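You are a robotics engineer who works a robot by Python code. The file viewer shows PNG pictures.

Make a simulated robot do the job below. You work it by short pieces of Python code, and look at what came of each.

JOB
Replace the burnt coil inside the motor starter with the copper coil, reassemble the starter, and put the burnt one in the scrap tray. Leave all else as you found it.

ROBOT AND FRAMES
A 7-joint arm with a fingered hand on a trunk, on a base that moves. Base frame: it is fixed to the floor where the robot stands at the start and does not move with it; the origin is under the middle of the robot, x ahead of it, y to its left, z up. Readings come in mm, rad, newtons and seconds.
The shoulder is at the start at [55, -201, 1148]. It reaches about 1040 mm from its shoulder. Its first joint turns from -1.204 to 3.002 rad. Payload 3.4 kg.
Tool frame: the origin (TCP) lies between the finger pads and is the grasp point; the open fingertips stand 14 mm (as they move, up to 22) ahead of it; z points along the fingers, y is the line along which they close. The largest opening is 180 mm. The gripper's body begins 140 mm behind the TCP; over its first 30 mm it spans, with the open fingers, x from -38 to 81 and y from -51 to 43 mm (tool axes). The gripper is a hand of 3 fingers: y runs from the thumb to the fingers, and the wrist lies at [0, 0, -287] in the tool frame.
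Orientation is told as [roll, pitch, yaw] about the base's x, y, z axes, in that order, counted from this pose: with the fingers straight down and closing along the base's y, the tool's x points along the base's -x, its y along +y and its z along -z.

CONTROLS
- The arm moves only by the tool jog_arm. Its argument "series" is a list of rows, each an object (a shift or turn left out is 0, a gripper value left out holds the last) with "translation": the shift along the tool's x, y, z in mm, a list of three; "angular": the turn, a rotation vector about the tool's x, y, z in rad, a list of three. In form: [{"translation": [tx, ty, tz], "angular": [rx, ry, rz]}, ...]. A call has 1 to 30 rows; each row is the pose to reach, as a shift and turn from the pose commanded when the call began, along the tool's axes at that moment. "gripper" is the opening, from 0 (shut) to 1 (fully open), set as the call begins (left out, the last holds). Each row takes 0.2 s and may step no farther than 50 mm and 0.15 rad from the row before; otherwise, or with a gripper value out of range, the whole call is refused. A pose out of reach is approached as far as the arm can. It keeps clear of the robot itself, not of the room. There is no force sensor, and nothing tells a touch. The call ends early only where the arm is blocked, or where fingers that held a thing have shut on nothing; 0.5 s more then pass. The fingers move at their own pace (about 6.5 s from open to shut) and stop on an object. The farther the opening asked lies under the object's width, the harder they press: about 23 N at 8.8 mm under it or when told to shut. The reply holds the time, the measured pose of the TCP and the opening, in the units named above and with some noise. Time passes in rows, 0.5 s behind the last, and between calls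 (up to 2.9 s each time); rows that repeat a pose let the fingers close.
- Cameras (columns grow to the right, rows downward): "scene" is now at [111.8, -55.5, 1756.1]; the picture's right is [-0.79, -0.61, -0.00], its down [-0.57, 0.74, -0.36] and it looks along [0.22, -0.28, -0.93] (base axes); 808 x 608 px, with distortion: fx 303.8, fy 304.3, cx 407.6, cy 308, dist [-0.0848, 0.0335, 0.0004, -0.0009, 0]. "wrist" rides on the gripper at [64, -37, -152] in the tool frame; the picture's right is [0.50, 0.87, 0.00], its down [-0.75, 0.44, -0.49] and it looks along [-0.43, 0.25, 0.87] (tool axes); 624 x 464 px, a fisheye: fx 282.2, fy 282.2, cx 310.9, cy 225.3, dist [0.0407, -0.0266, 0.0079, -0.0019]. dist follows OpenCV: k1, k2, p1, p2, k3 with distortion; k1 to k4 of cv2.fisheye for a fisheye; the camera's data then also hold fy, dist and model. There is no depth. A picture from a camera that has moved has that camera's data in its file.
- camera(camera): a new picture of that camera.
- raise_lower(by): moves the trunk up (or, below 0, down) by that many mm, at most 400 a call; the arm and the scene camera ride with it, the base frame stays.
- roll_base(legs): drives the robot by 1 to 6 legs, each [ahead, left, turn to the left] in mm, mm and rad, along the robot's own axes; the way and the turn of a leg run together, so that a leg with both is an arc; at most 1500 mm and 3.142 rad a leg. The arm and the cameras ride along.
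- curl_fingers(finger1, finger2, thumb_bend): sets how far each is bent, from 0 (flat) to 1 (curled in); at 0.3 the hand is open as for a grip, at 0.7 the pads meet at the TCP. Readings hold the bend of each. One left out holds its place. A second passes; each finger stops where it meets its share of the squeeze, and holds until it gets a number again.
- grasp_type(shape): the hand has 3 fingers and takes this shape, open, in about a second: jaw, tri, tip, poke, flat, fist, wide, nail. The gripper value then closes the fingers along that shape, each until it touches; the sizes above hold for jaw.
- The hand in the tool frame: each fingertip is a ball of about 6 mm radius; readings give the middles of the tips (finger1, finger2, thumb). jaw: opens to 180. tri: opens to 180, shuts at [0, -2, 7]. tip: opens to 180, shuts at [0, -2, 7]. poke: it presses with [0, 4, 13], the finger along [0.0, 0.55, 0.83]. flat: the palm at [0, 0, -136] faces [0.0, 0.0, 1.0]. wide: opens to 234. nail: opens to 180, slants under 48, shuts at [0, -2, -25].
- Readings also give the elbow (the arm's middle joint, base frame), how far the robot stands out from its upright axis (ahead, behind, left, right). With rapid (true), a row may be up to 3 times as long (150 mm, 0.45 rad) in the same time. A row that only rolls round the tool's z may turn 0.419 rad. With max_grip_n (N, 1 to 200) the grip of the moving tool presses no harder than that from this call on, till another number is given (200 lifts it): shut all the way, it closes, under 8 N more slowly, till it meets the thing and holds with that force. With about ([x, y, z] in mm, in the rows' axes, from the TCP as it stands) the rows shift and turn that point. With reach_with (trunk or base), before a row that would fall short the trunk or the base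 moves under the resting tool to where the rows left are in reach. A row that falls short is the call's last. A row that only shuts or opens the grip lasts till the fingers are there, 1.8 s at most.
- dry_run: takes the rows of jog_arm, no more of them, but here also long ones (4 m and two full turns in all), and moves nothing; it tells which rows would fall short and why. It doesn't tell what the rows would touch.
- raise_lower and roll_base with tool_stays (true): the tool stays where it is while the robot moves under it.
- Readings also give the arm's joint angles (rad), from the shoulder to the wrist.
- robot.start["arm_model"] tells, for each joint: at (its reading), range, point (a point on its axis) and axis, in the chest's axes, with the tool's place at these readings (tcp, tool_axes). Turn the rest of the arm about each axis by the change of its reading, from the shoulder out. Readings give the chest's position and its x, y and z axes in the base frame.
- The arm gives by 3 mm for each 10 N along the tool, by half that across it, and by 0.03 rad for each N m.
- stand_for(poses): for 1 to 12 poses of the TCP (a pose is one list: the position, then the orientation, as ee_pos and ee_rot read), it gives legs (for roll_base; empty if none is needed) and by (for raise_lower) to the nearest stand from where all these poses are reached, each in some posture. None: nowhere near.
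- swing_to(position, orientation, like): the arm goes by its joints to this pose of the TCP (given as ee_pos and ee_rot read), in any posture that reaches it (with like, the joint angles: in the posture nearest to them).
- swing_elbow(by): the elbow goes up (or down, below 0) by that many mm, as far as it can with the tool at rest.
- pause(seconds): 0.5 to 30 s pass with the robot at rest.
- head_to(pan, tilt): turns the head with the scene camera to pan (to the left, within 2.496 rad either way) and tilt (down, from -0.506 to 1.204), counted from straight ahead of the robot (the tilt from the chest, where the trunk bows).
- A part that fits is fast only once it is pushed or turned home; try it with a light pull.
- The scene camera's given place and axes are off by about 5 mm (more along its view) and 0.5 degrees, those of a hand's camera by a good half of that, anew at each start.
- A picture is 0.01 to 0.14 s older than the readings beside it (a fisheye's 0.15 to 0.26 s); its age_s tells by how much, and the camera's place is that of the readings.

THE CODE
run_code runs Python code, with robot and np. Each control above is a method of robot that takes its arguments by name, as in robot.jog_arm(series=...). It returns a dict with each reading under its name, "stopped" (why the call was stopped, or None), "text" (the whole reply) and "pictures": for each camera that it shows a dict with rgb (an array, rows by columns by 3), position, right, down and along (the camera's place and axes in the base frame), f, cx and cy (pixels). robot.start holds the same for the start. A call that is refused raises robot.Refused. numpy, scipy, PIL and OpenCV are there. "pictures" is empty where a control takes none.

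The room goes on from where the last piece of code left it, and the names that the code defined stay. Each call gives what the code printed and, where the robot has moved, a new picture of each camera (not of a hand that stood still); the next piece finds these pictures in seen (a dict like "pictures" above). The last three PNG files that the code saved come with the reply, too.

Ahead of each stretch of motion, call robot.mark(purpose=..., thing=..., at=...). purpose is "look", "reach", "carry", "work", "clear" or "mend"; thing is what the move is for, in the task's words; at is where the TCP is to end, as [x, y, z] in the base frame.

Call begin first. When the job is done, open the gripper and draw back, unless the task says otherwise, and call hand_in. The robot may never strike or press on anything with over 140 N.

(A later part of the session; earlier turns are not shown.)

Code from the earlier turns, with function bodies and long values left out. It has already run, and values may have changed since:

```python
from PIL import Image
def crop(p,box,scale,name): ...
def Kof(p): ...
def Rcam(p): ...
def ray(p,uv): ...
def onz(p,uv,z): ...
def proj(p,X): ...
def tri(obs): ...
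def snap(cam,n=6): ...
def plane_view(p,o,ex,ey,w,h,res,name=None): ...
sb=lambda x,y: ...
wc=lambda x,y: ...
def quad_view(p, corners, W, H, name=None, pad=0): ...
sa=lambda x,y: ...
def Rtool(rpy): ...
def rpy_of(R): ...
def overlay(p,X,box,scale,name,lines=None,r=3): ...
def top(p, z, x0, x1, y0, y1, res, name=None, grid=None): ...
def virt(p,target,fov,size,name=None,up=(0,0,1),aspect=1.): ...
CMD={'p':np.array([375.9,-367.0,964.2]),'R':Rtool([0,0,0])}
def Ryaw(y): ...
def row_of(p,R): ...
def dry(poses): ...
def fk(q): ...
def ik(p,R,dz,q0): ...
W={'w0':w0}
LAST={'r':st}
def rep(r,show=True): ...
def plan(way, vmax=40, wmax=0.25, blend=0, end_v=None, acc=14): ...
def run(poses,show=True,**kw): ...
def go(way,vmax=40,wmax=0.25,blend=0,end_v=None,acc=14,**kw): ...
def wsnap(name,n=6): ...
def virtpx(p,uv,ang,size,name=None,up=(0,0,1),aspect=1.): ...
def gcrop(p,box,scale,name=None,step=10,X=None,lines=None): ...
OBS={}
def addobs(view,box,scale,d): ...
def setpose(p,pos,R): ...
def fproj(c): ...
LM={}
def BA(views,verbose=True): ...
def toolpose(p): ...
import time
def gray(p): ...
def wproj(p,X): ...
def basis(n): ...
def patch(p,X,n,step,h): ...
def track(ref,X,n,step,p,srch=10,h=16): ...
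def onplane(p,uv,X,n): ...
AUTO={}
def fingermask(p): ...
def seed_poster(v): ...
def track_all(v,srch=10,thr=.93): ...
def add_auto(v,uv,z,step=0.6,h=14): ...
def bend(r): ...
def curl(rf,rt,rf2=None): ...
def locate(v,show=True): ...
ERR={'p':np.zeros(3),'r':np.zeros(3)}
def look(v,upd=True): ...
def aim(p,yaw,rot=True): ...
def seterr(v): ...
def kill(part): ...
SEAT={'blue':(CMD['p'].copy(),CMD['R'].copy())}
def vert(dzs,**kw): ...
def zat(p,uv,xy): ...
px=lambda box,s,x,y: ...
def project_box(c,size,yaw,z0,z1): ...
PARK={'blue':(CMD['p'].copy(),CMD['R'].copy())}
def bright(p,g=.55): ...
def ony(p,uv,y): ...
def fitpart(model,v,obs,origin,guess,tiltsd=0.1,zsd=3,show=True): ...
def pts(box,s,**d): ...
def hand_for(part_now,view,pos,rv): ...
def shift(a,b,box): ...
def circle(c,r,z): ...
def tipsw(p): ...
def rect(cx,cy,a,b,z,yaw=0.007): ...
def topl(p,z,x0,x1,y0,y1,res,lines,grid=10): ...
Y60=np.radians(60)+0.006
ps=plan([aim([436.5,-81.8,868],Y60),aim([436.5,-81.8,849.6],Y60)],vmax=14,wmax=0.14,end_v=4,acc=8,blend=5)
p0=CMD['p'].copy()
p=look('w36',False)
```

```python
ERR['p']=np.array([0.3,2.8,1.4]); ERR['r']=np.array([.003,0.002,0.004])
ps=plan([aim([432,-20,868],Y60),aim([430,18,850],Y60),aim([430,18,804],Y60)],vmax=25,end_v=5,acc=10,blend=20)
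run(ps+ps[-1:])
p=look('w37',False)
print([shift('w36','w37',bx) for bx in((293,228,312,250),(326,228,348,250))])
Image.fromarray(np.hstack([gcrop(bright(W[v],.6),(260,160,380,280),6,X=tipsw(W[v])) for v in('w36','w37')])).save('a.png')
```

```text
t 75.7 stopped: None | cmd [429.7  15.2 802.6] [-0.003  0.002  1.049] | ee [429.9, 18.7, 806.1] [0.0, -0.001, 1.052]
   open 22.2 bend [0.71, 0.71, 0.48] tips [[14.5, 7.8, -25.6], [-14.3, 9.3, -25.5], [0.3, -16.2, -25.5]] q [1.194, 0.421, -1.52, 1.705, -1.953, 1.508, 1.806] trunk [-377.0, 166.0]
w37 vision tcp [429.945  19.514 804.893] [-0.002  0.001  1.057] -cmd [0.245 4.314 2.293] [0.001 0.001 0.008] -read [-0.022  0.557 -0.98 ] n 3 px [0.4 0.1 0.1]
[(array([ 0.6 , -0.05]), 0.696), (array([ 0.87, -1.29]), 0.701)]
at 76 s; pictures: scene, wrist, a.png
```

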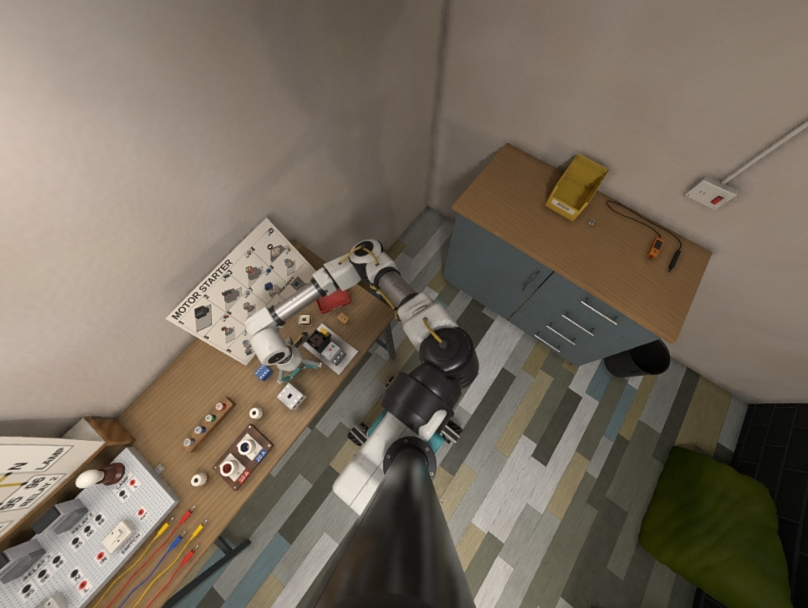

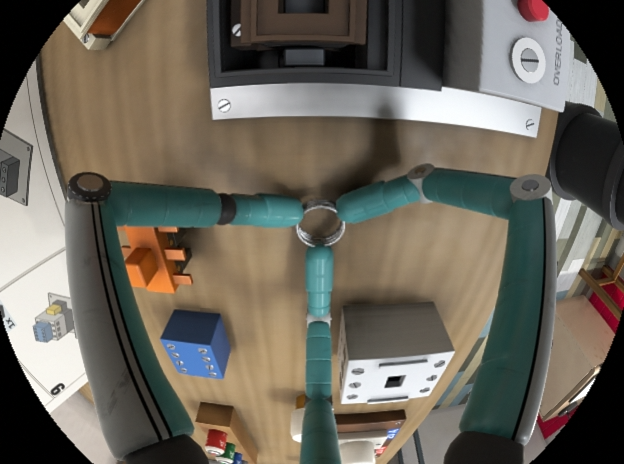

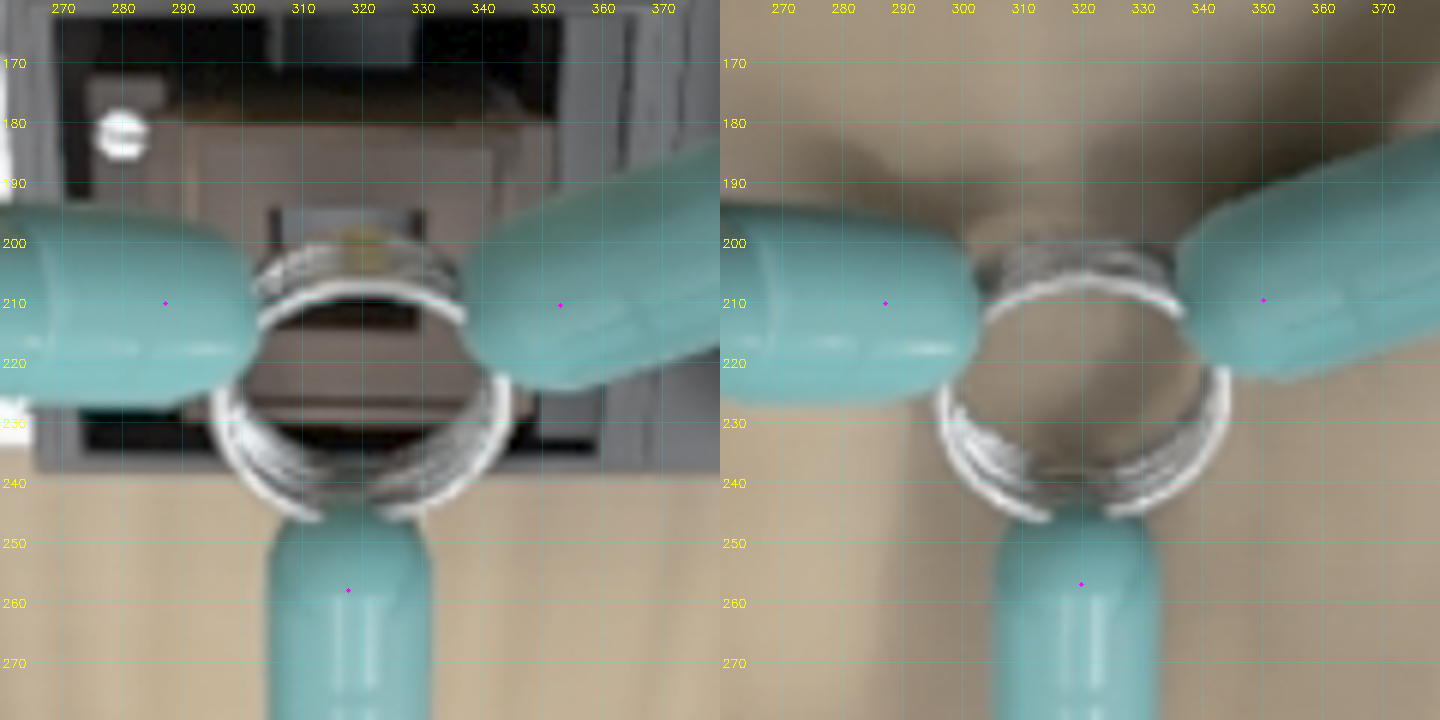

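```python
def curl3(r1,r2,rt): return rep(robot.curl_fingers(finger1=bend(r1),finger2=bend(r2),thumb_bend=bend(rt)))
robot.mark(purpose='clear',thing='spring of the motor starter',at=[430,18,860])
vert([1.0,1.0,1.0],gripper=0.19)
PARK['spring']=(CMD['p'].copy(),CMD['R'].copy())
look('w38',False)
robot.mark(purpose='reach',thing='burnt coil',at=[436.4,-93.2,892])
go([(CMD['p']+[0,0,80],CMD['R']),aim([436.4,-93.2,898],Y60)],vmax=30,end_v=10,acc=10,blend=35)
curl3(18,40,18)
p=look('w39')
print(tipsw(p))
gcrop(bright(W['w38'],.6),(260,160,380,280),6,'b.png')
L=[rect(436.4,-78.2,38.3,31,864.3),rect(436.4,-78.2,27,27,866)]
Image.fromarray(np.hstack([gcrop(bright(p,.6),(250,140,390,280),5,X=tipsw(p)),topl(bright(p,.55),865,400,470,-116,-46,10,L)])).save('a.png')
```

```text
t 76.8 stopped: None | cmd [429.7  15.2 803.6] [-0.003  0.002  1.049] | ee [431.0, 18.0, 808.1] [0.0, -0.001, 1.052]
   open 34.6 bend [0.68, 0.68, 0.48] tips [[20.0, 12.0, -24.5], [-19.8, 12.5, -24.7], [-0.2, -23.0, -25.3]] q [1.196, 0.421, -1.518, 1.705, -1.951, 1.508, 1.805] trunk [-377.0, 166.0]
w38 vision tcp [430.652  19.021 805.692] [-0.001 -0.004  1.056] -cmd [0.952 3.821 2.092] [ 0.006 -0.001  0.007] -read [-0.038  1.069 -1.45 ] n 2 px [0.2 0.2]
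t 79.4 stopped: None | cmd [436.1 -96.  896.6] [-0.003  0.002  1.049] | ee [436.5, -93.2, 900.3] [0.0, -0.003, 1.052]
   open 34.4 bend [0.68, 0.68, 0.48] tips [[20.0, 12.0, -24.5], [-19.8, 12.5, -24.7], [-0.2, -23.0, -25.3]] q [1.307, 0.719, -1.426, 1.908, -1.794, 1.597, 1.688] trunk [-377.0, 166.0]
t 80.7 stopped: None | cmd [436.1 -96.  896.6] [-0.003  0.002  1.049] | ee [436.3, -92.8, 900.2] [0.0, -0.001, 1.052]
   open 11.1 bend [0.71, 0.71, 0.48] tips [[13.3, 7.2, -20.6], [-12.6, 7.3, -20.2], [-0.2, -15.0, -18.3]] q [1.307, 0.717, -1.426, 1.908, -1.794, 1.599, 1.689] trunk [-377.0, 166.0]
w39 vision tcp [435.804 -92.912 898.796] [-0.002 -0.     1.055] -cmd [-0.296  3.088  2.196] [0.002 0.    0.006] -read [-0.445 -0.175 -0.68 ] n 9 px [0.  0.2 0.6 0.1 0.1 0.1 0.2 0.1 0.2]
[[ 421.559 -101.724  920.265]
 [ 435.614  -76.73   919.87 ]
 [ 450.308 -100.908  918.019]]
at 81 s; pictures: scene, wrist, b.png, a.png
```

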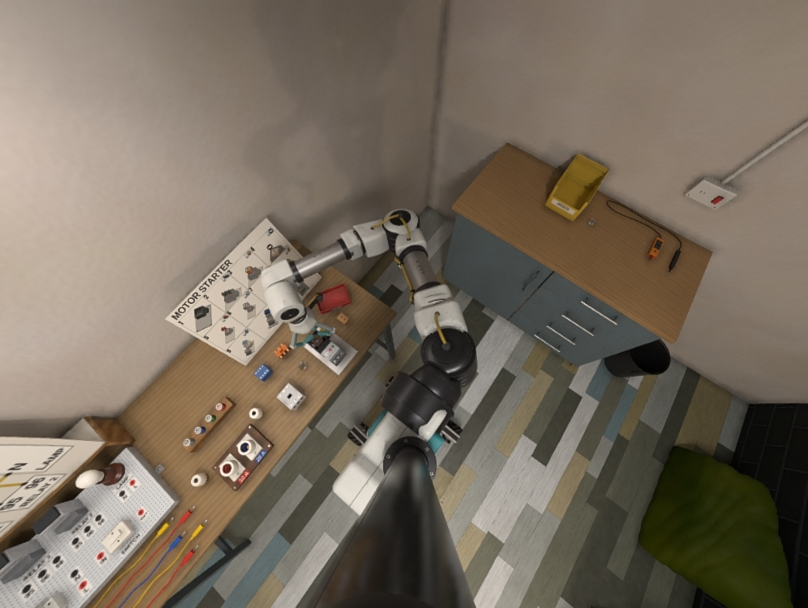

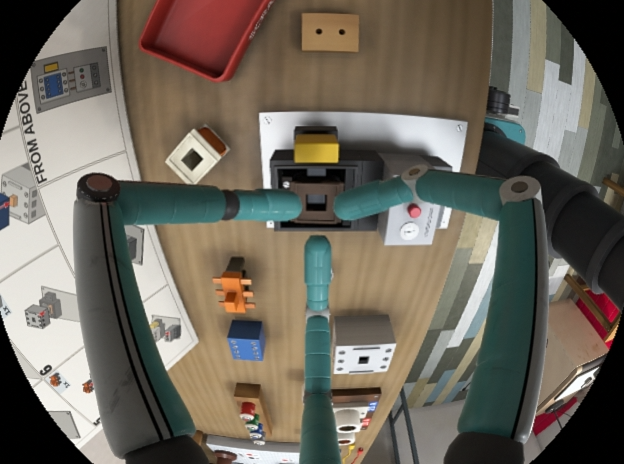

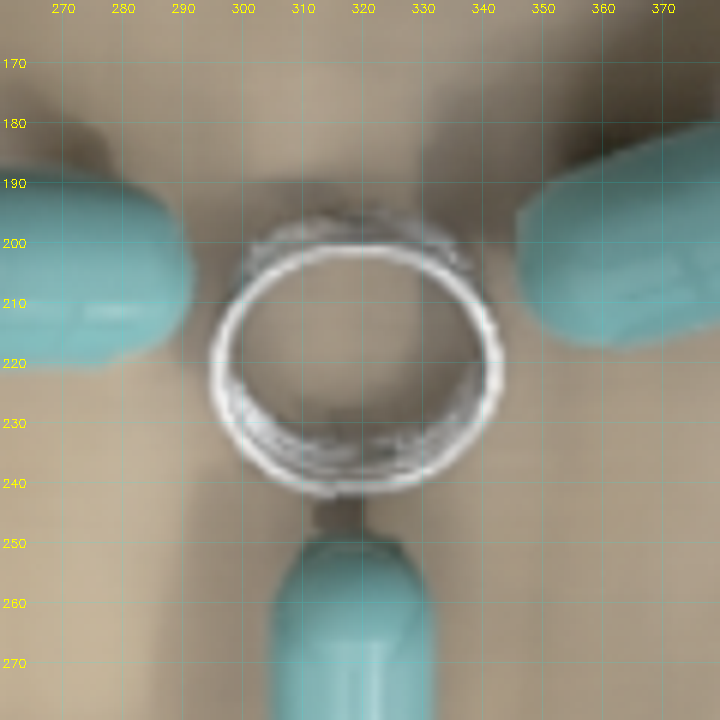

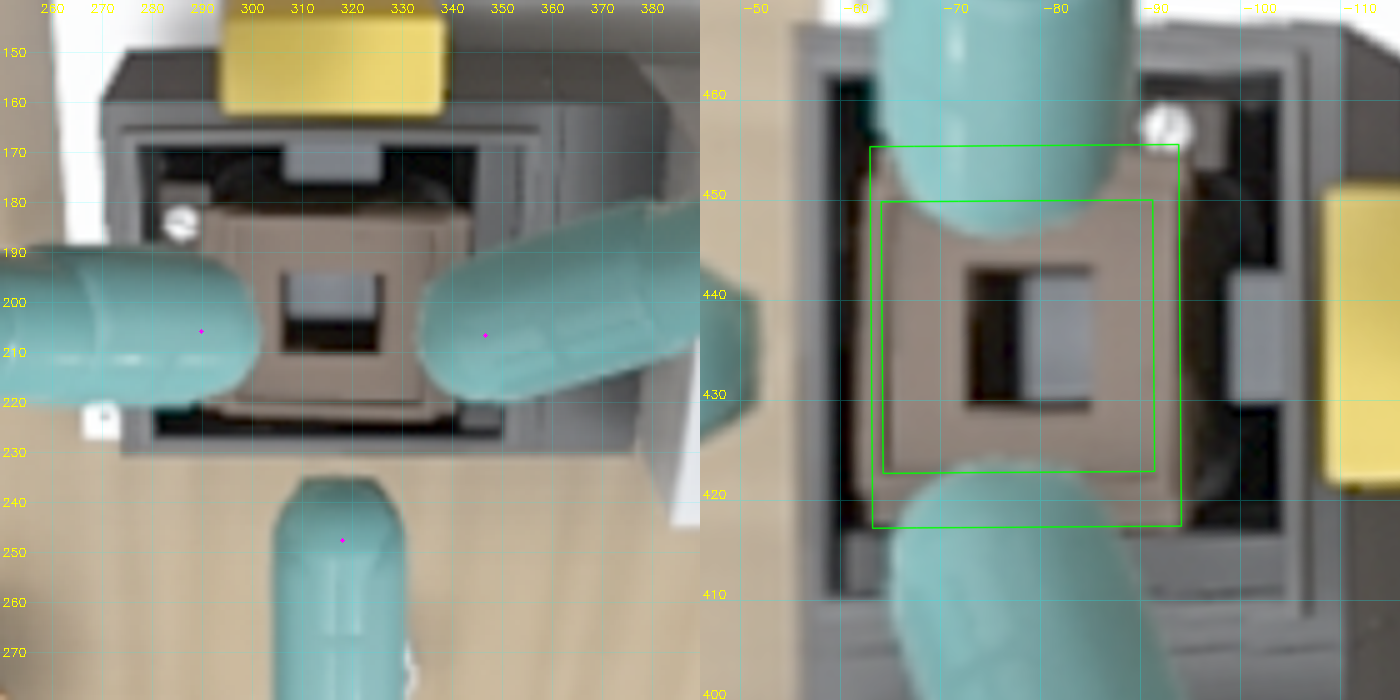

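```python
print(LAST['r']['text'])
r=rep(robot.pause(seconds=0.6))
```

```text
time: 80.7
ee_pos: [436.3, -92.8, 900.2]
ee_rot: [0.0, -0.001, 1.052]
opening: 11.1
shape: fingers
bend: [0.71, 0.71, 0.48]
fingertips: [[13.3, 7.2, -20.6], [-12.6, 7.3, -20.2], [-0.2, -15.0, -18.3]]
joint angles: [1.307, 0.717, -1.426, 1.908, -1.794, 1.599, 1.689]
elbow: [326.5, -429.1, 1188.8]
trunk travel left (down, up): [-377.0, 166.0]
robot x, y, heading: [-0.6, 0.7, -0.003]
stands out: [544.0, 255.0, 238.0, 507.0]
chest position: [10.6, -4.3, 1270.4]
chest axes: [[0.9997, 0.0001, -0.0262], [0.0, 1.0, 0.0038], [0.0262, -0.0038, 0.9997]]
head pan, tilt: [-0.915, 1.201]
t 81.3 stopped: None | cmd [436.1 -96.  896.6] [-0.003  0.002  1.049] | ee [436.3, -92.9, 900.2] [0.0, -0.001, 1.052]
   open 4.2 bend [0.72, 0.72, 0.5] tips [[9.0, 4.6, -18.4], [-9.3, 5.1, -17.7], [0.1, -10.6, -16.9]] q [1.307, 0.717, -1.426, 1.908, -1.794, 1.599, 1.689] trunk [-377.0, 166.0]
at 81 s; pictures: scene, wrist
```

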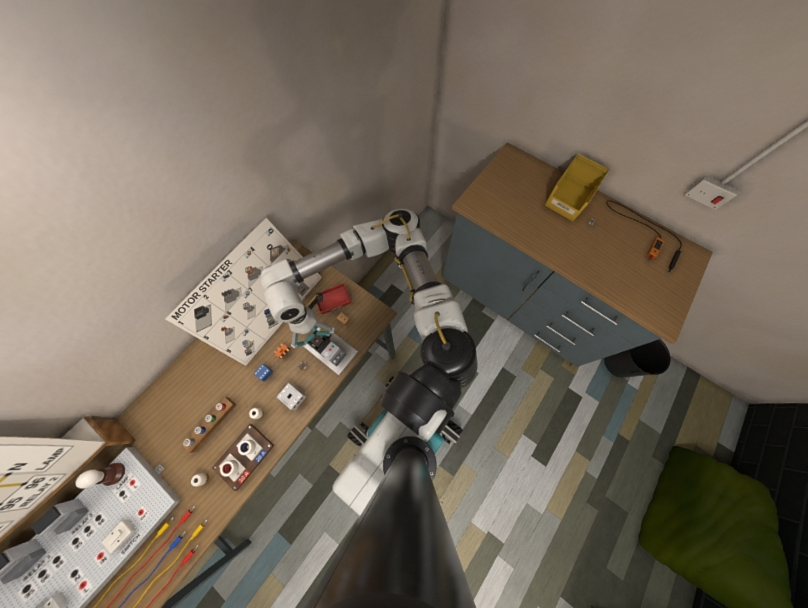

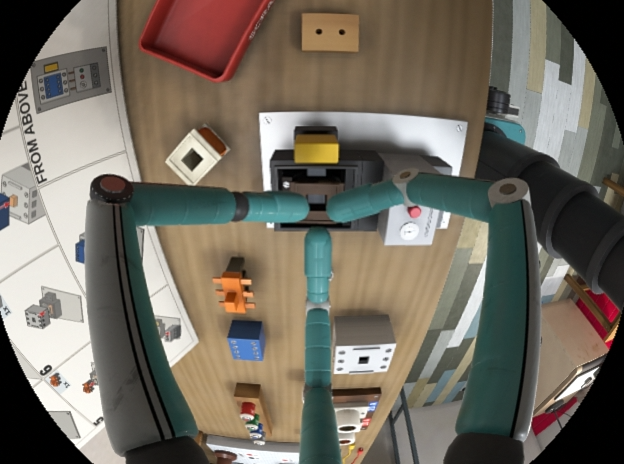

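```python
rep(robot.grasp_type(shape='jaw'))
ERR['p']=np.array([0.0,2.9,1.5]); ERR['r']=np.array([.0025,0.001,0.005])
run([aim([436.4,-93.2,896],Y60)],max_grip_n=200)
curl3(18,40,18)
p=look('w40',False)
```

```text
t 82.2 stopped: None | cmd [436.1 -96.  896.6] [-0.003  0.002  1.049] | ee [436.3, -92.9, 900.2] [0.0, -0.001, 1.052]
   open 178.5 bend [0.31, 0.3, 0.31] tips [[81.6, 47.7, 8.1], [-83.6, 48.2, 7.6], [-0.3, -95.5, 7.7]] q [1.307, 0.717, -1.426, 1.908, -1.794, 1.599, 1.689] trunk [-377.0, 166.0]
t 82.9 stopped: None | cmd [436.4 -96.1 894.5] [-0.002  0.002  1.048] | ee [436.3, -92.7, 896.9] [0.0, -0.001, 1.052]
   open 180.2 bend [0.3, 0.3, 0.28] tips [[82.7, 48.0, 8.4], [-84.3, 48.2, 8.4], [0.5, -97.2, 7.8]] q [1.304, 0.717, -1.428, 1.906, -1.798, 1.595, 1.688] trunk [-377.0, 166.0]
t 84.2 stopped: None | cmd [436.4 -96.1 894.5] [-0.002  0.002  1.048] | ee [436.3, -92.8, 896.7] [0.0, -0.001, 1.052]
   open 36.9 bend [0.58, 0.49, 0.64] tips [[27.4, 15.4, 12.3], [-45.8, 26.5, 11.1], [-0.1, -28.3, 11.8]] q [1.304, 0.717, -1.428, 1.906, -1.798, 1.595, 1.688] trunk [-377.0, 166.0]
w40 vision tcp [436.173 -93.387 896.61 ] [-0.002 -0.001  1.056] -cmd [-0.227  2.713  2.11 ] [ 0.003 -0.001  0.007] -read [ 0.023 -0.826 -0.427] n 9 px [0.  0.1 0.6 0.  0.2 0.1 0.1 0.1 0.2]
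at 84 s; pictures: scene, wrist
```

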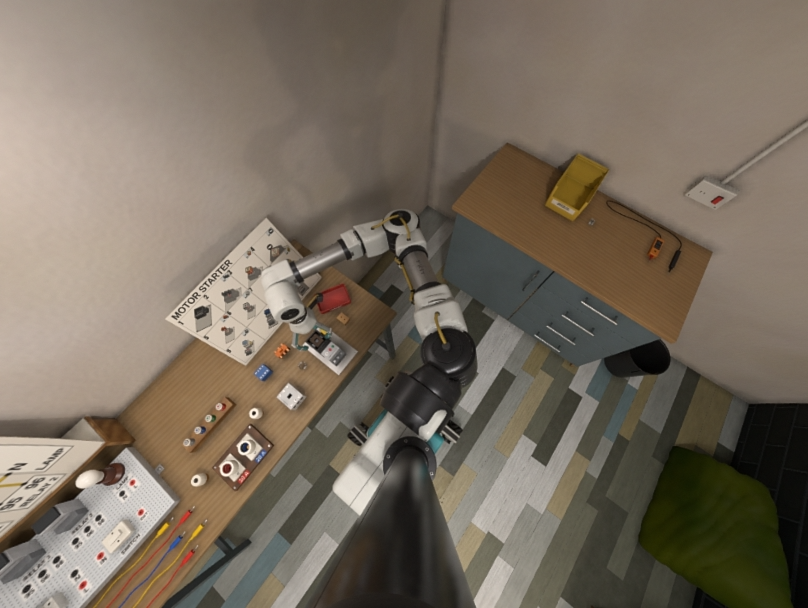

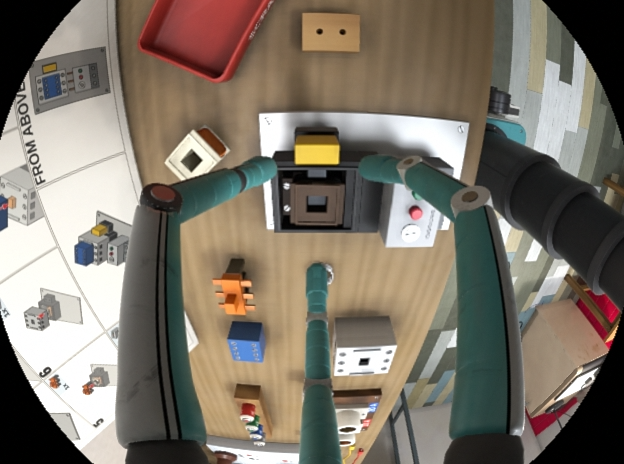

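```python
p=W['w40']
seed_poster('w40'); seed_poster('w39'); seed_poster('w34')
for uv,z,st_,h in [((268.5,121),822.5,.7,16),((460.5,129),822.5,.8,16),((409.5,233.5),881,.6,15),((415,212.5),882,.5,13),((320,31.5),835,.6,14),((343,32),835,.6,14),((296,163),873,.5,12),((338,163),873,.5,12),((382,246),879,.6,12),((434,245),879,.6,12)]:
    add_auto('w40',uv,z,st_,h)
for uv,z in [((262,128),822),]: pass
for v in('w2','w3','w10','w14','w17','w26','w33','w34','w35','w36','w39','w40'): print(v,track_all(v,8,.88),end='; ')
VIEWS=['w0','w1','w2','w3','w4','w5','w10','w11','w14','w17','w20','w21','w26','w34','w39','w40']
t0=time.time();BA(VIEWS);print(time.time()-t0)
for k in('inBR','inBL','inFL','inFR','coiBR','coiFL','covBR','covFL'): print(k,LM[k])
overlay(p,np.array([LM[k] for k in AUTO if k in LM and 'w40' in OBS[k]]),(0,0,624,464),2,'b.png')
L=[rect(436.4,-78.2,38.3,31,864.3),rect(436.4,-78.2,27,27,866),rect(436.4,-78.2,14.5,12.5,864.3)]
Image.fromarray(np.hstack([topl(bright(W[v],.55),865,400,470,-116,-46,10,L) for v in('w39','w40')])).save('a.png')
```

```text
w2 27; w3 7; w10 16; w14 14; w17 22; w26 19; w33 17; w34 14; w35 16; w36 13; w39 19; w40 9; w0 tcp [ 374.743 -367.407  964.572] [-0.001  0.002  0.003] ee- [ 1.157  0.407 -0.372] cam- [-0.625 -0.727  0.359] n 33 med px 0.15
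w1 tcp [ 374.153 -366.882 1084.672] [-0.005 -0.001  0.003] ee- [-0.253 -0.918 -0.072] cam- [0.881 0.449 0.513] n 50 med px 0.16
w2 tcp [ 440.819 -168.255 1010.75 ] [-0.002 -0.007  0.601] ee- [-1.219 -0.645  1.05 ] cam- [-1.162  0.804 -0.288] n 66 med px 0.14
w3 tcp [414.203 -81.707 978.867] [ 0.    -0.003  1.555] ee- [ 0.097  1.307 -0.967] cam- [ 0.103  1.013 -1.581] n 52 med px 0.13
w4 tcp [416.058 -76.017 924.218] [ 0.003 -0.008  1.581] ee- [ 0.942 -1.283  0.782] cam- [ 0.129 -0.582  0.34 ] n 29 med px 0.13
w5 tcp [419.191 -78.473 924.162] [0.002 0.003 1.58 ] ee- [-0.791 -1.127  0.138] cam- [-2.064  0.379  0.145] n 17 med px 0.05
w10 tcp [406.771 -79.689 926.759] [-0.003 -0.     1.574] ee- [ 1.529 -1.311 -1.859] cam- [-0.517 -0.551 -1.462] n 31 med px 0.06
w11 tcp [408.136 -77.05  897.265] [-0.002  0.002  1.574] ee- [ 0.064 -0.75  -0.365] cam- [-0.488  0.393 -0.493] n 23 med px 0.07
w14 tcp [390.528  -2.4   986.912] [0.003 0.007 1.575] ee- [0.672 2.    0.388] cam- [ 0.434  0.955 -0.808] n 43 med px 0.09
w17 tcp [430.245 -77.595 934.886] [ 0.    -0.     1.576] ee- [ 0.355 -0.805  0.314] cam- [-0.901 -0.326 -0.25 ] n 51 med px 0.07
w20 tcp [437.852 -77.874 942.047] [0.002 0.001 1.584] ee- [0.648 0.074 1.253] cam- [-0.763  0.493  1.284] n 24 med px 0.08
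w21 tcp [520.085  24.752 874.201] [0.064 0.006 1.585] ee- [ 0.515 -0.752  0.699] cam- [-1.14  -0.222  0.1  ] n 25 med px 0.21
w26 tcp [421.628 -77.821 904.881] [0.002 0.002 1.577] ee- [ 1.072 -0.279 -0.181] cam- [ 0.378  0.194 -0.831] n 28 med px 0.09
w34 tcp [436.576 -81.458 851.112] [-0.001  0.     1.053] ee- [ 0.524 -0.042  0.788] cam- [-0.127  1.036 -0.084] n 14 med px 0.1
w39 tcp [435.838 -92.703 898.941] [-0.002 -0.001  1.055] ee- [ 0.462 -0.097  1.259] cam- [ 0.299  0.07  -0.169] n 19 med px 0.07
w40 tcp [436.222 -93.087 896.802] [-0.002 -0.001  1.055] ee- [ 0.078  0.287 -0.102] cam- [-0.291  0.555  0.47 ] n 20 med px 0.06
mount [-5.504 -0.197  2.108] [0.008 0.005 0.004] tip [ 1.715 -0.848] sd [0.364 0.257 1.125 0.209 0.224 0.297 0.317 0.932] cost 238.29942472343737
4.119082689285278
inBR [ 463.285 -102.021  858.949]
inBL [463.35  -54.687 859.088]
inFL [409.316 -55.206 858.825]
inFR [ 409.284 -102.608  858.891]
coiBR [449.951 -91.573 866.632]
coiFL [423.035 -64.551 866.468]
covBR [ 469.36  -106.829  900.293]
covFL [403.377 -48.909 899.574]
at 84 s; pictures: b.png, a.png
```

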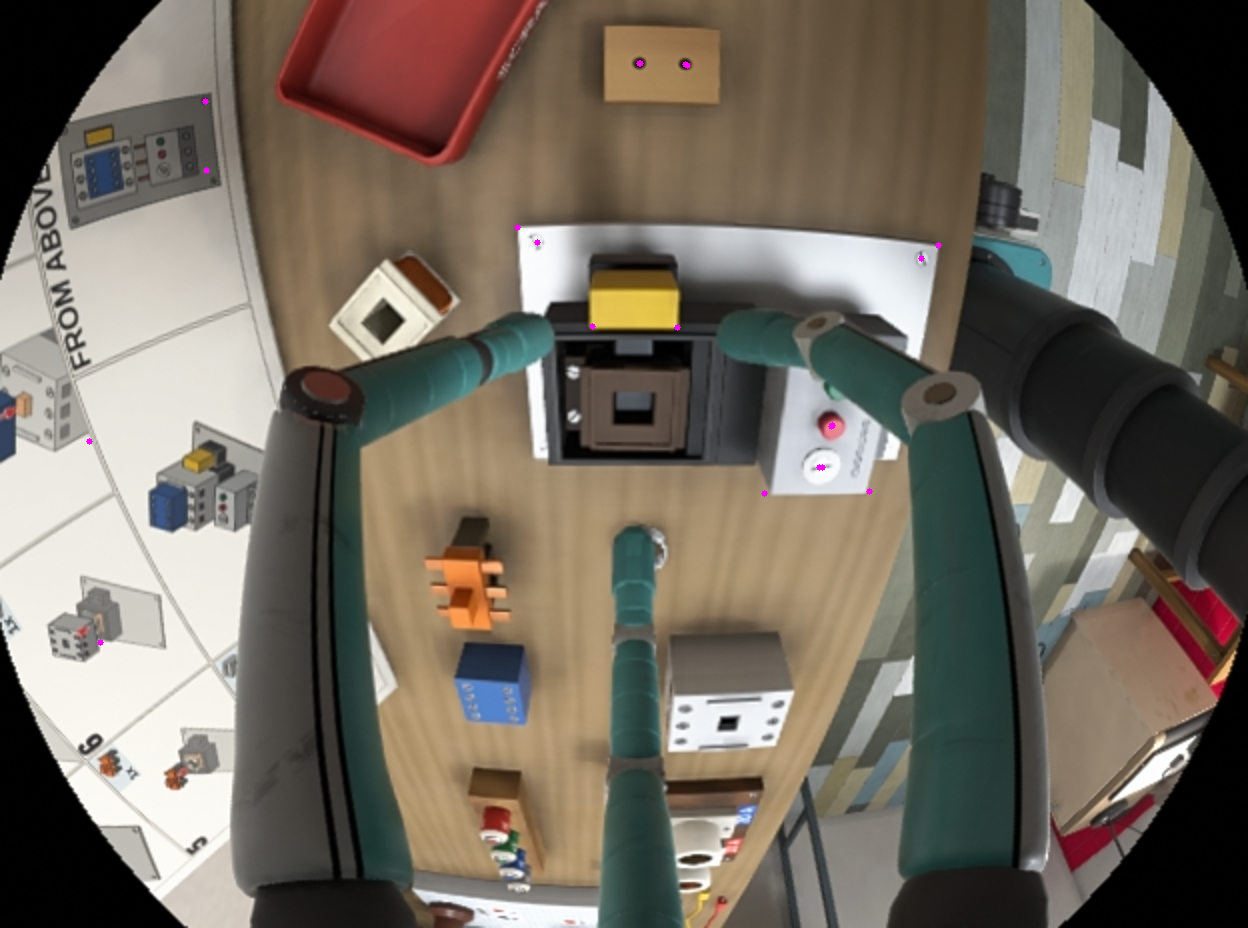

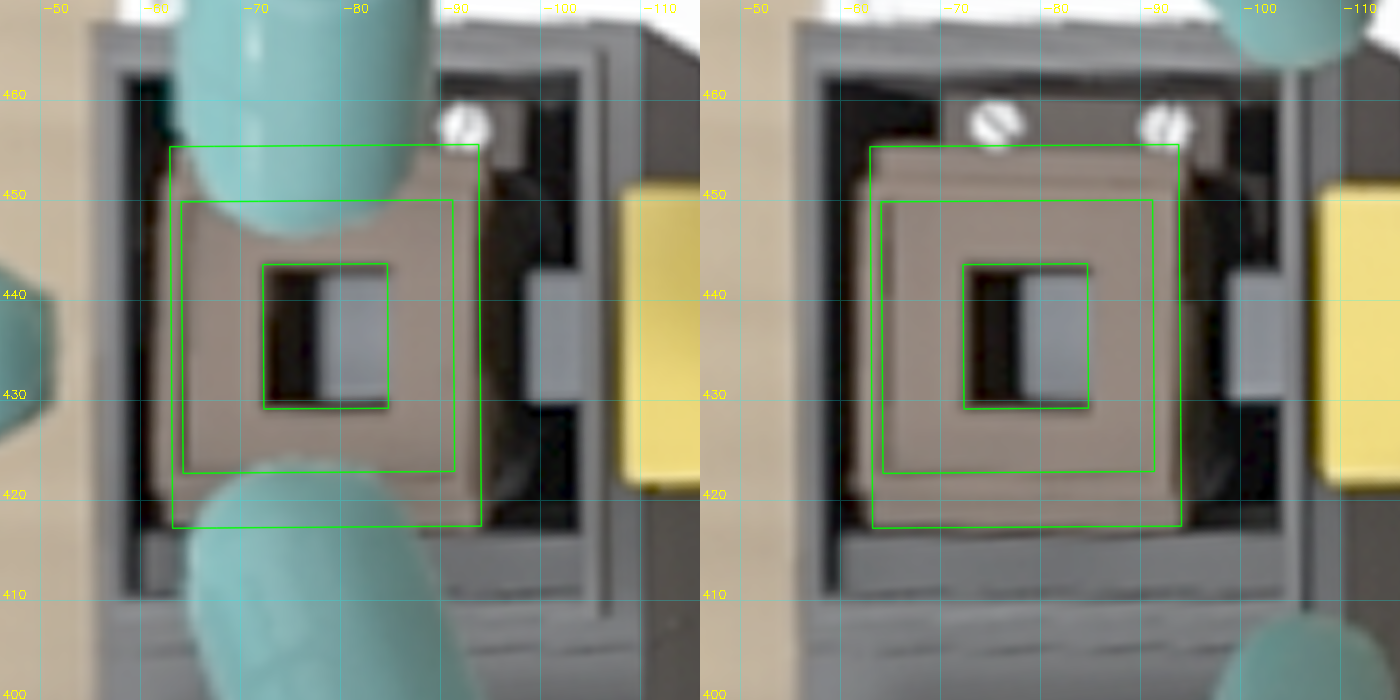

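```python
ERR['p']=np.array([-0.2,3.0,1.7])
robot.mark(purpose='reach',thing='burnt coil',at=[436.3,-93.0,874.2])
run([aim([436.3,-93.0,z],Y60) for z in(894,890,885,880,876.5,874.6,874.2,874.2)])
p=look('w41',False)
print(tipsw(p))
gcrop(bright(p,.6),(250,130,390,280),7,'a.png',X=tipsw(p));
```

```text
t 86.0 stopped: None | cmd [436.5 -96.  872.5] [-0.002  0.002  1.048] | ee [437.0, -93.2, 876.1] [0.0, -0.001, 1.052]
   open 19.6 bend [0.64, 0.54, 0.65] tips [[18.5, 10.0, 6.8], [-36.5, 22.3, 8.1], [-0.2, -19.6, 7.8]] q [1.271, 0.716, -1.443, 1.89, -1.833, 1.564, 1.679] trunk [-377.0, 166.0]
w41 vision tcp [436.652 -92.558 874.876] [-0.001 -0.002  1.055] -cmd [0.152 3.442 2.376] [ 0.003 -0.001  0.007] -read [-0.187  0.74  -0.393] n 16 px [0.1 0.1 0.1 0.2 0.  0.  0.1 0.1 0.3 0.2 0.1 0.1 0.  0.  0.2 0.8]
[[ 417.36  -104.582  868.879]
 [ 435.26   -48.087  867.655]
 [ 455.305 -102.893  867.951]]
at 86 s; pictures: scene, wrist, a.png
```

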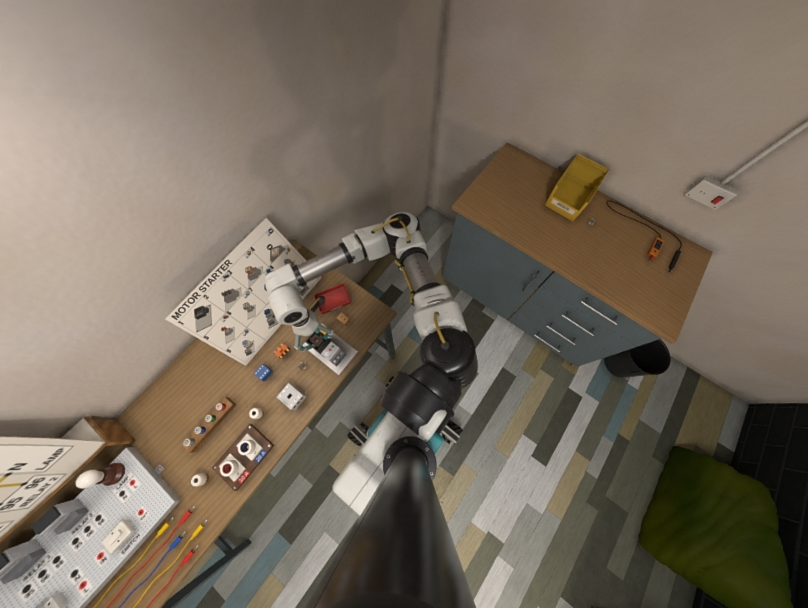

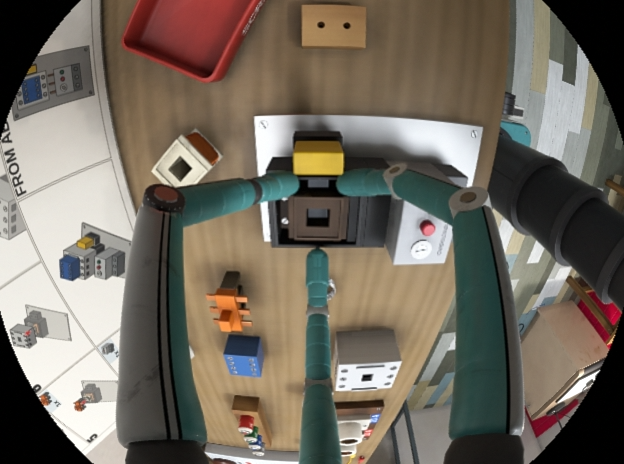

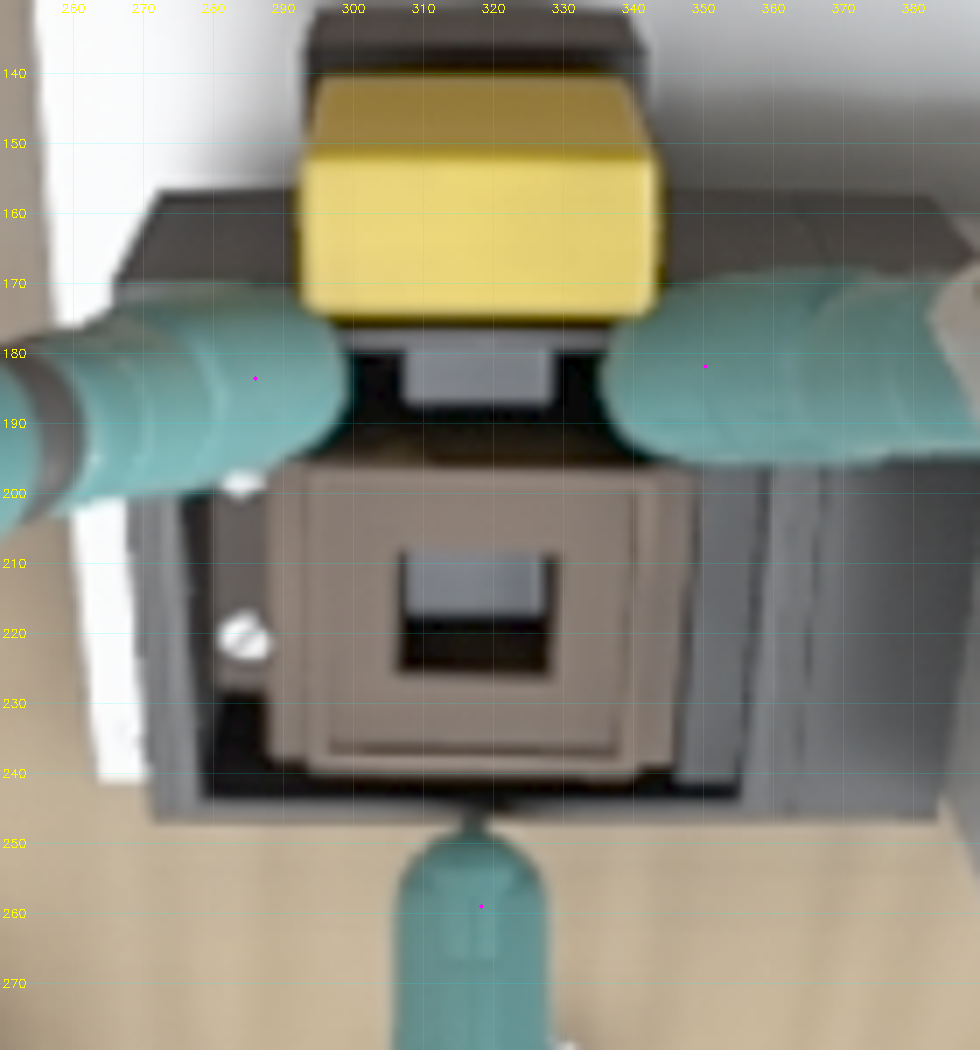

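```python
p0=CMD['p'].copy()
run([(p0+[-0.3,-0.6,0],CMD['R'])])
curl3(8.5,31,9)
p=look('w42',False)
print(tipsw(p))
Image.fromarray(np.hstack([gcrop(bright(W[v],.6),(260,150,380,270),6,X=tipsw(W[v])) for v in('w41','w42')])).save('a.png')
```

```text
t 86.3 stopped: None | cmd [436.2 -96.6 872.5] [-0.002  0.002  1.048] | ee [437.0, -93.3, 876.0] [0.0, -0.001, 1.052]
   open 19.6 bend [0.64, 0.54, 0.65] tips [[18.5, 10.0, 6.8], [-36.5, 22.3, 8.1], [-0.2, -19.6, 7.8]] q [1.271, 0.716, -1.443, 1.892, -1.833, 1.564, 1.679] trunk [-377.0, 166.0]
t 87.7 stopped: None | cmd [436.2 -96.6 872.5] [-0.002  0.002  1.048] | ee [436.4, -93.7, 876.0] [0.0, -0.003, 1.052]
   open 3.3 bend [0.68, 0.58, 0.69] tips [[9.7, 5.1, 6.8], [-28.9, 16.6, 7.1], [0.2, -11.4, 7.7]] q [1.272, 0.716, -1.443, 1.892, -1.833, 1.564, 1.679] trunk [-377.0, 166.0]
w42 vision tcp [436.079 -92.935 874.772] [-0.001 -0.001  1.055] -cmd [-0.121  3.665  2.272] [ 0.003 -0.001  0.007] -read [ 0.089 -0.078 -0.517] n 15 px [0.2 0.1 0.1 0.2 0.1 0.1 0.  0.  0.4 0.1 0.  0.2 0.  0.1 0.1]
[[425.391 -99.723 868.797]
 [435.896 -57.89  868.537]
 [447.402 -99.576 867.939]]
at 88 s; pictures: scene, wrist, a.png
```

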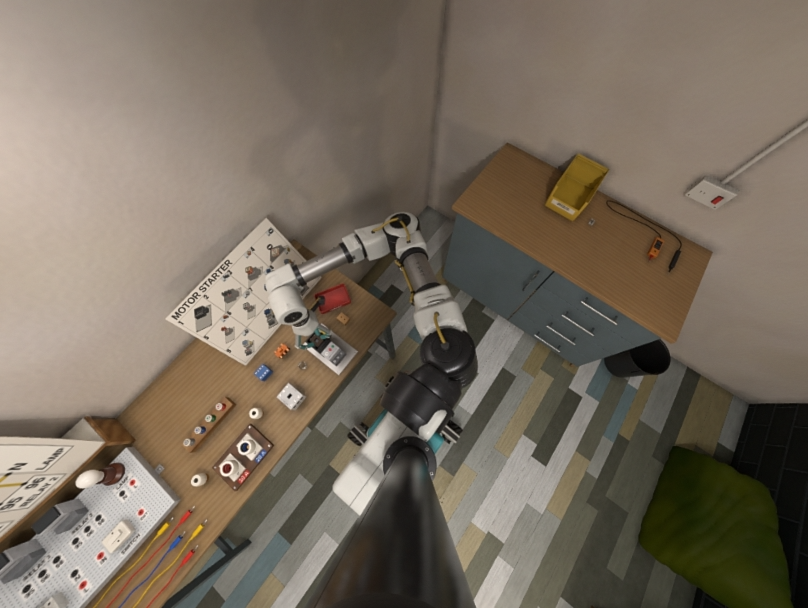

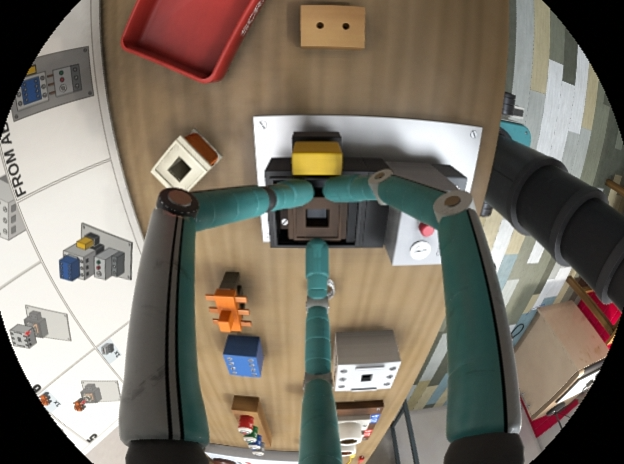

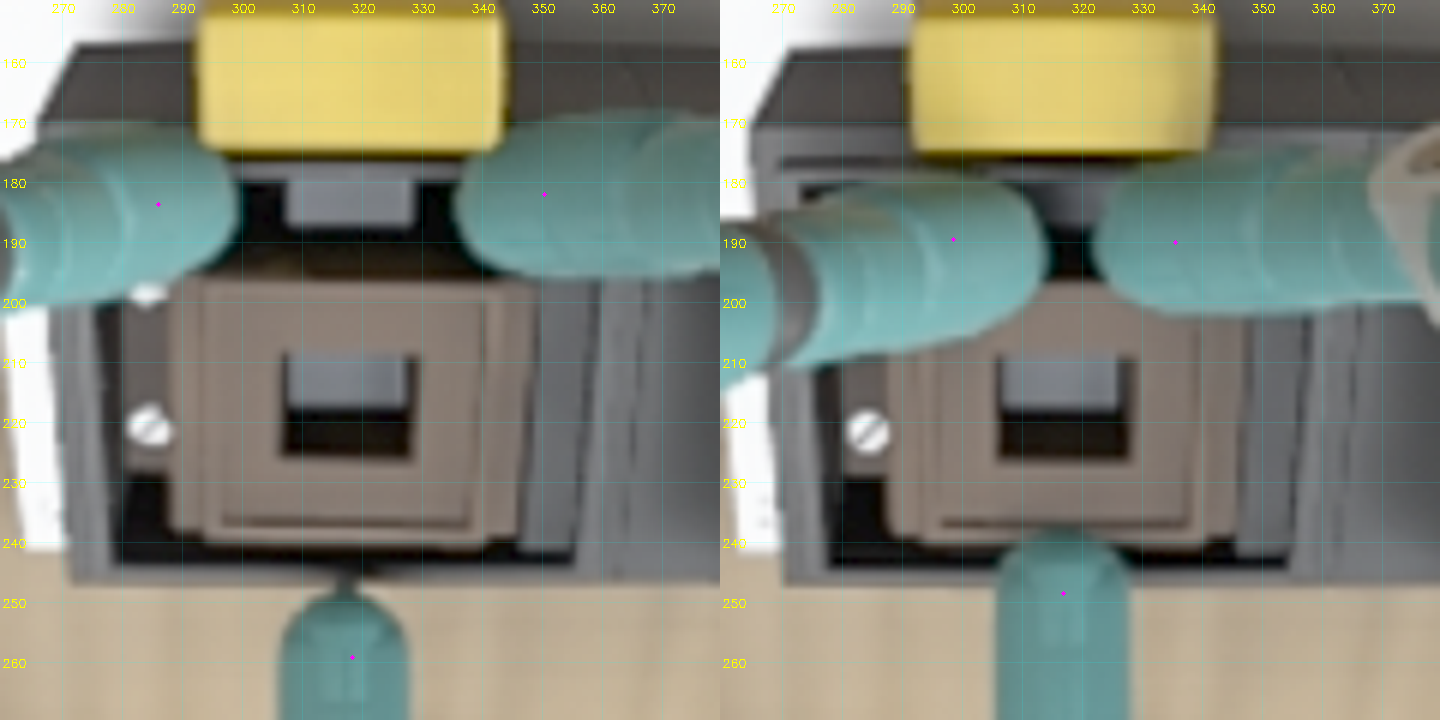

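```python
SEAT['coil']=(CMD['p'].copy(),CMD['R'].copy())
robot.mark(purpose='work',thing='burnt coil',at=[436.2,-93,889])
vert([1.5,4,7,10.5,14,14])
p=look('w43',False)
print(tipsw(p))
Image.fromarray(np.hstack([gcrop(bright(W[v],.6),(260,150,380,270),6,X=tipsw(W[v])) for v in('w42','w43')])).save('a.png')
```

```text
t 89.1 stopped: None | cmd [436.2 -96.6 886.5] [-0.002  0.002  1.048] | ee [438.1, -93.8, 889.3] [-0.002, -0.001, 1.052]
   open 4.6 bend [0.68, 0.58, 0.68] tips [[9.6, 6.4, 7.8], [-29.0, 17.4, 6.9], [-0.5, -11.0, 7.2]] q [1.29, 0.717, -1.431, 1.899, -1.813, 1.585, 1.682] trunk [-377.0, 166.0]
w43 vision tcp [436.555 -93.484 886.961] [-0.002 -0.001  1.055] -cmd [0.355 3.116 0.461] [ 0.002 -0.001  0.007] -read [-0.588 -0.151 -2.016] n 16 px [0.2 0.1 0.1 0.1 0.1 0.  0.1 0.1 0.2 0.2 0.2 0.1 0.1 0.  0.4 0.1]
[[424.789 -99.547 879.983]
 [435.726 -57.96  880.903]
 [447.876 -99.322 880.635]]
at 89 s; pictures: scene, wrist, a.png
```

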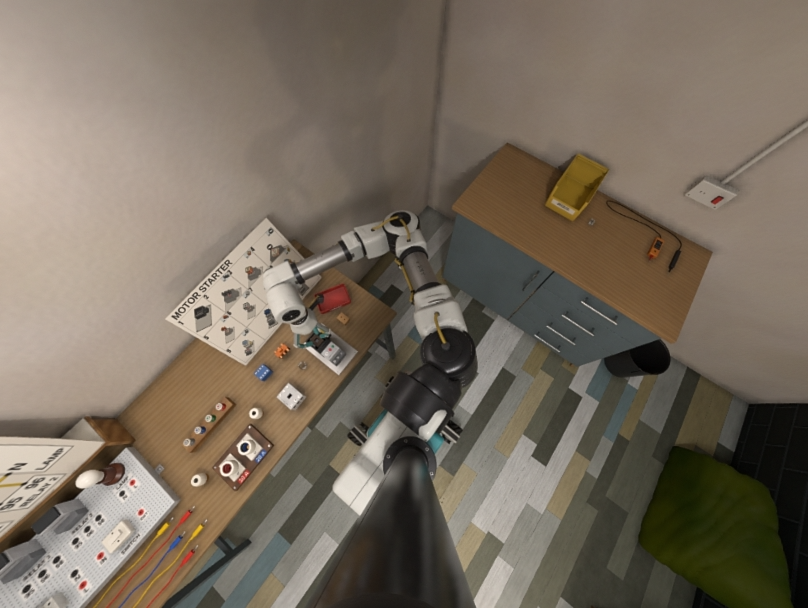

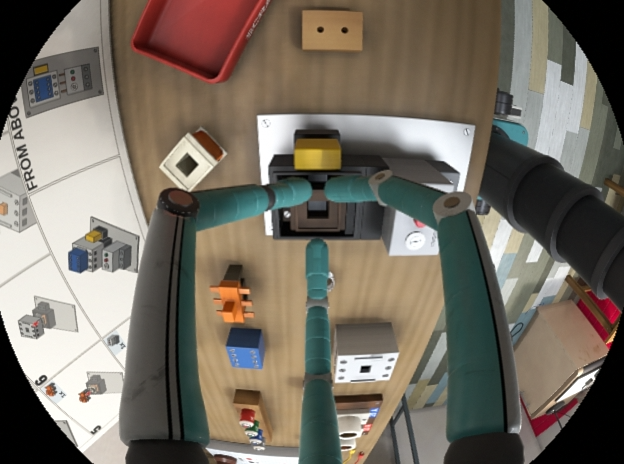

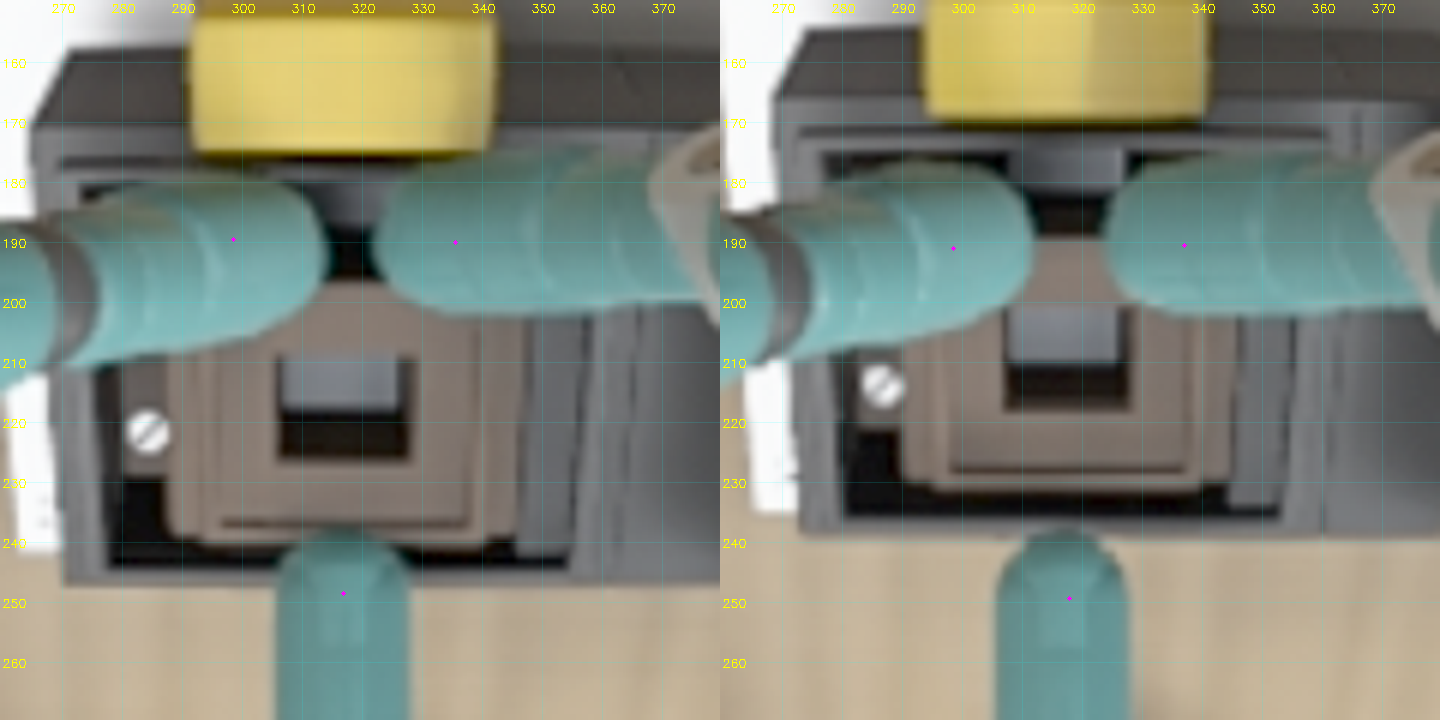

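```python
robot.mark(purpose='mend',thing='burnt coil',at=[436.2,-84.2,842])
ERR['p']=np.array([0.0,3.2,1.6]); ERR['r']=np.array([.003,0.0,0.006])
go([aim([436.2,-92,898],Y60)],acc=8)
rep(robot.grasp_type(shape='nail'))
hold=[(CMD['p'].copy(),CMD['R'])]*18
ps=plan([aim([436.2,-84.2,882],Y60),aim([436.2,-84.2,868],Y60)],vmax=4,acc=2,end_v=3,blend=4)
print(len(ps))
run((hold+ps)[-30:],gripper=0.262)
p=look('w44',False)
print(tipsw(p))
L=[rect(436.2,-78.2,38.3,31,864.7),rect(436.2,-78.2,27,27,866.5),rect(436.2,-78.2,14.5,12.5,864.7)]
Image.fromarray(np.hstack([gcrop(bright(p,.6),(250,140,390,280),5,X=tipsw(p)),topl(bright(p,.55),865,400,470,-116,-46,10,L)])).save('a.png')
```

```text
t 90.0 stopped: None | cmd [436.2 -95.2 896.4] [-0.001  0.003  1.047] | ee [436.6, -91.8, 898.8] [0.0, -0.004, 1.043]
   open 4.6 bend [0.68, 0.58, 0.68] tips [[9.6, 6.4, 7.8], [-29.0, 17.3, 7.6], [-0.5, -11.0, 7.2]] q [1.3, 0.716, -1.421, 1.904, -1.798, 1.6, 1.696] trunk [-377.0, 166.0]
t 90.9 stopped: None | cmd [436.2 -95.2 896.4] [-0.001  0.003  1.047] | ee [436.5, -91.7, 898.9] [0.0, -0.002, 1.043]
   open 178.8 bend [0.3, 0.3, 0.31] tips [[83.3, 48.2, 8.0], [-83.3, 47.7, 8.2], [0.5, -94.7, 7.3]] q [1.3, 0.716, -1.421, 1.904, -1.798, 1.6, 1.696] trunk [-377.0, 166.0]
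10
t 98.7 stopped: None | cmd [436.2 -87.4 866.4] [-0.001  0.003  1.047] | ee [437.5, -84.8, 870.0] [0.0, -0.002, 1.043]
   open 47.3 bend [0.64, 0.64, 0.48] tips [[25.9, 15.3, -25.3], [-25.3, 15.3, -25.0], [-0.2, -30.6, -24.5]] q [1.26, 0.693, -1.443, 1.878, -1.845, 1.564, 1.698] trunk [-377.0, 166.0]
w44 vision tcp [436.156 -84.269 870.277] [-0.002 -0.002  1.045] -cmd [-0.044  3.131  3.877] [ 0.004 -0.003 -0.002] -read [-0.962 -0.178  0.38 ] n 14 px [0.2 0.2 0.9 0.2 0.1 0.1 0.1 0.2 0.1 0.1 0.1 0.3 0.  0.3]
[[ 408.374  -99.868  896.345]
 [ 435.553  -53.009  896.145]
 [ 464.146 -100.326  895.685]]
at 99 s; pictures: scene, wrist, a.png
```

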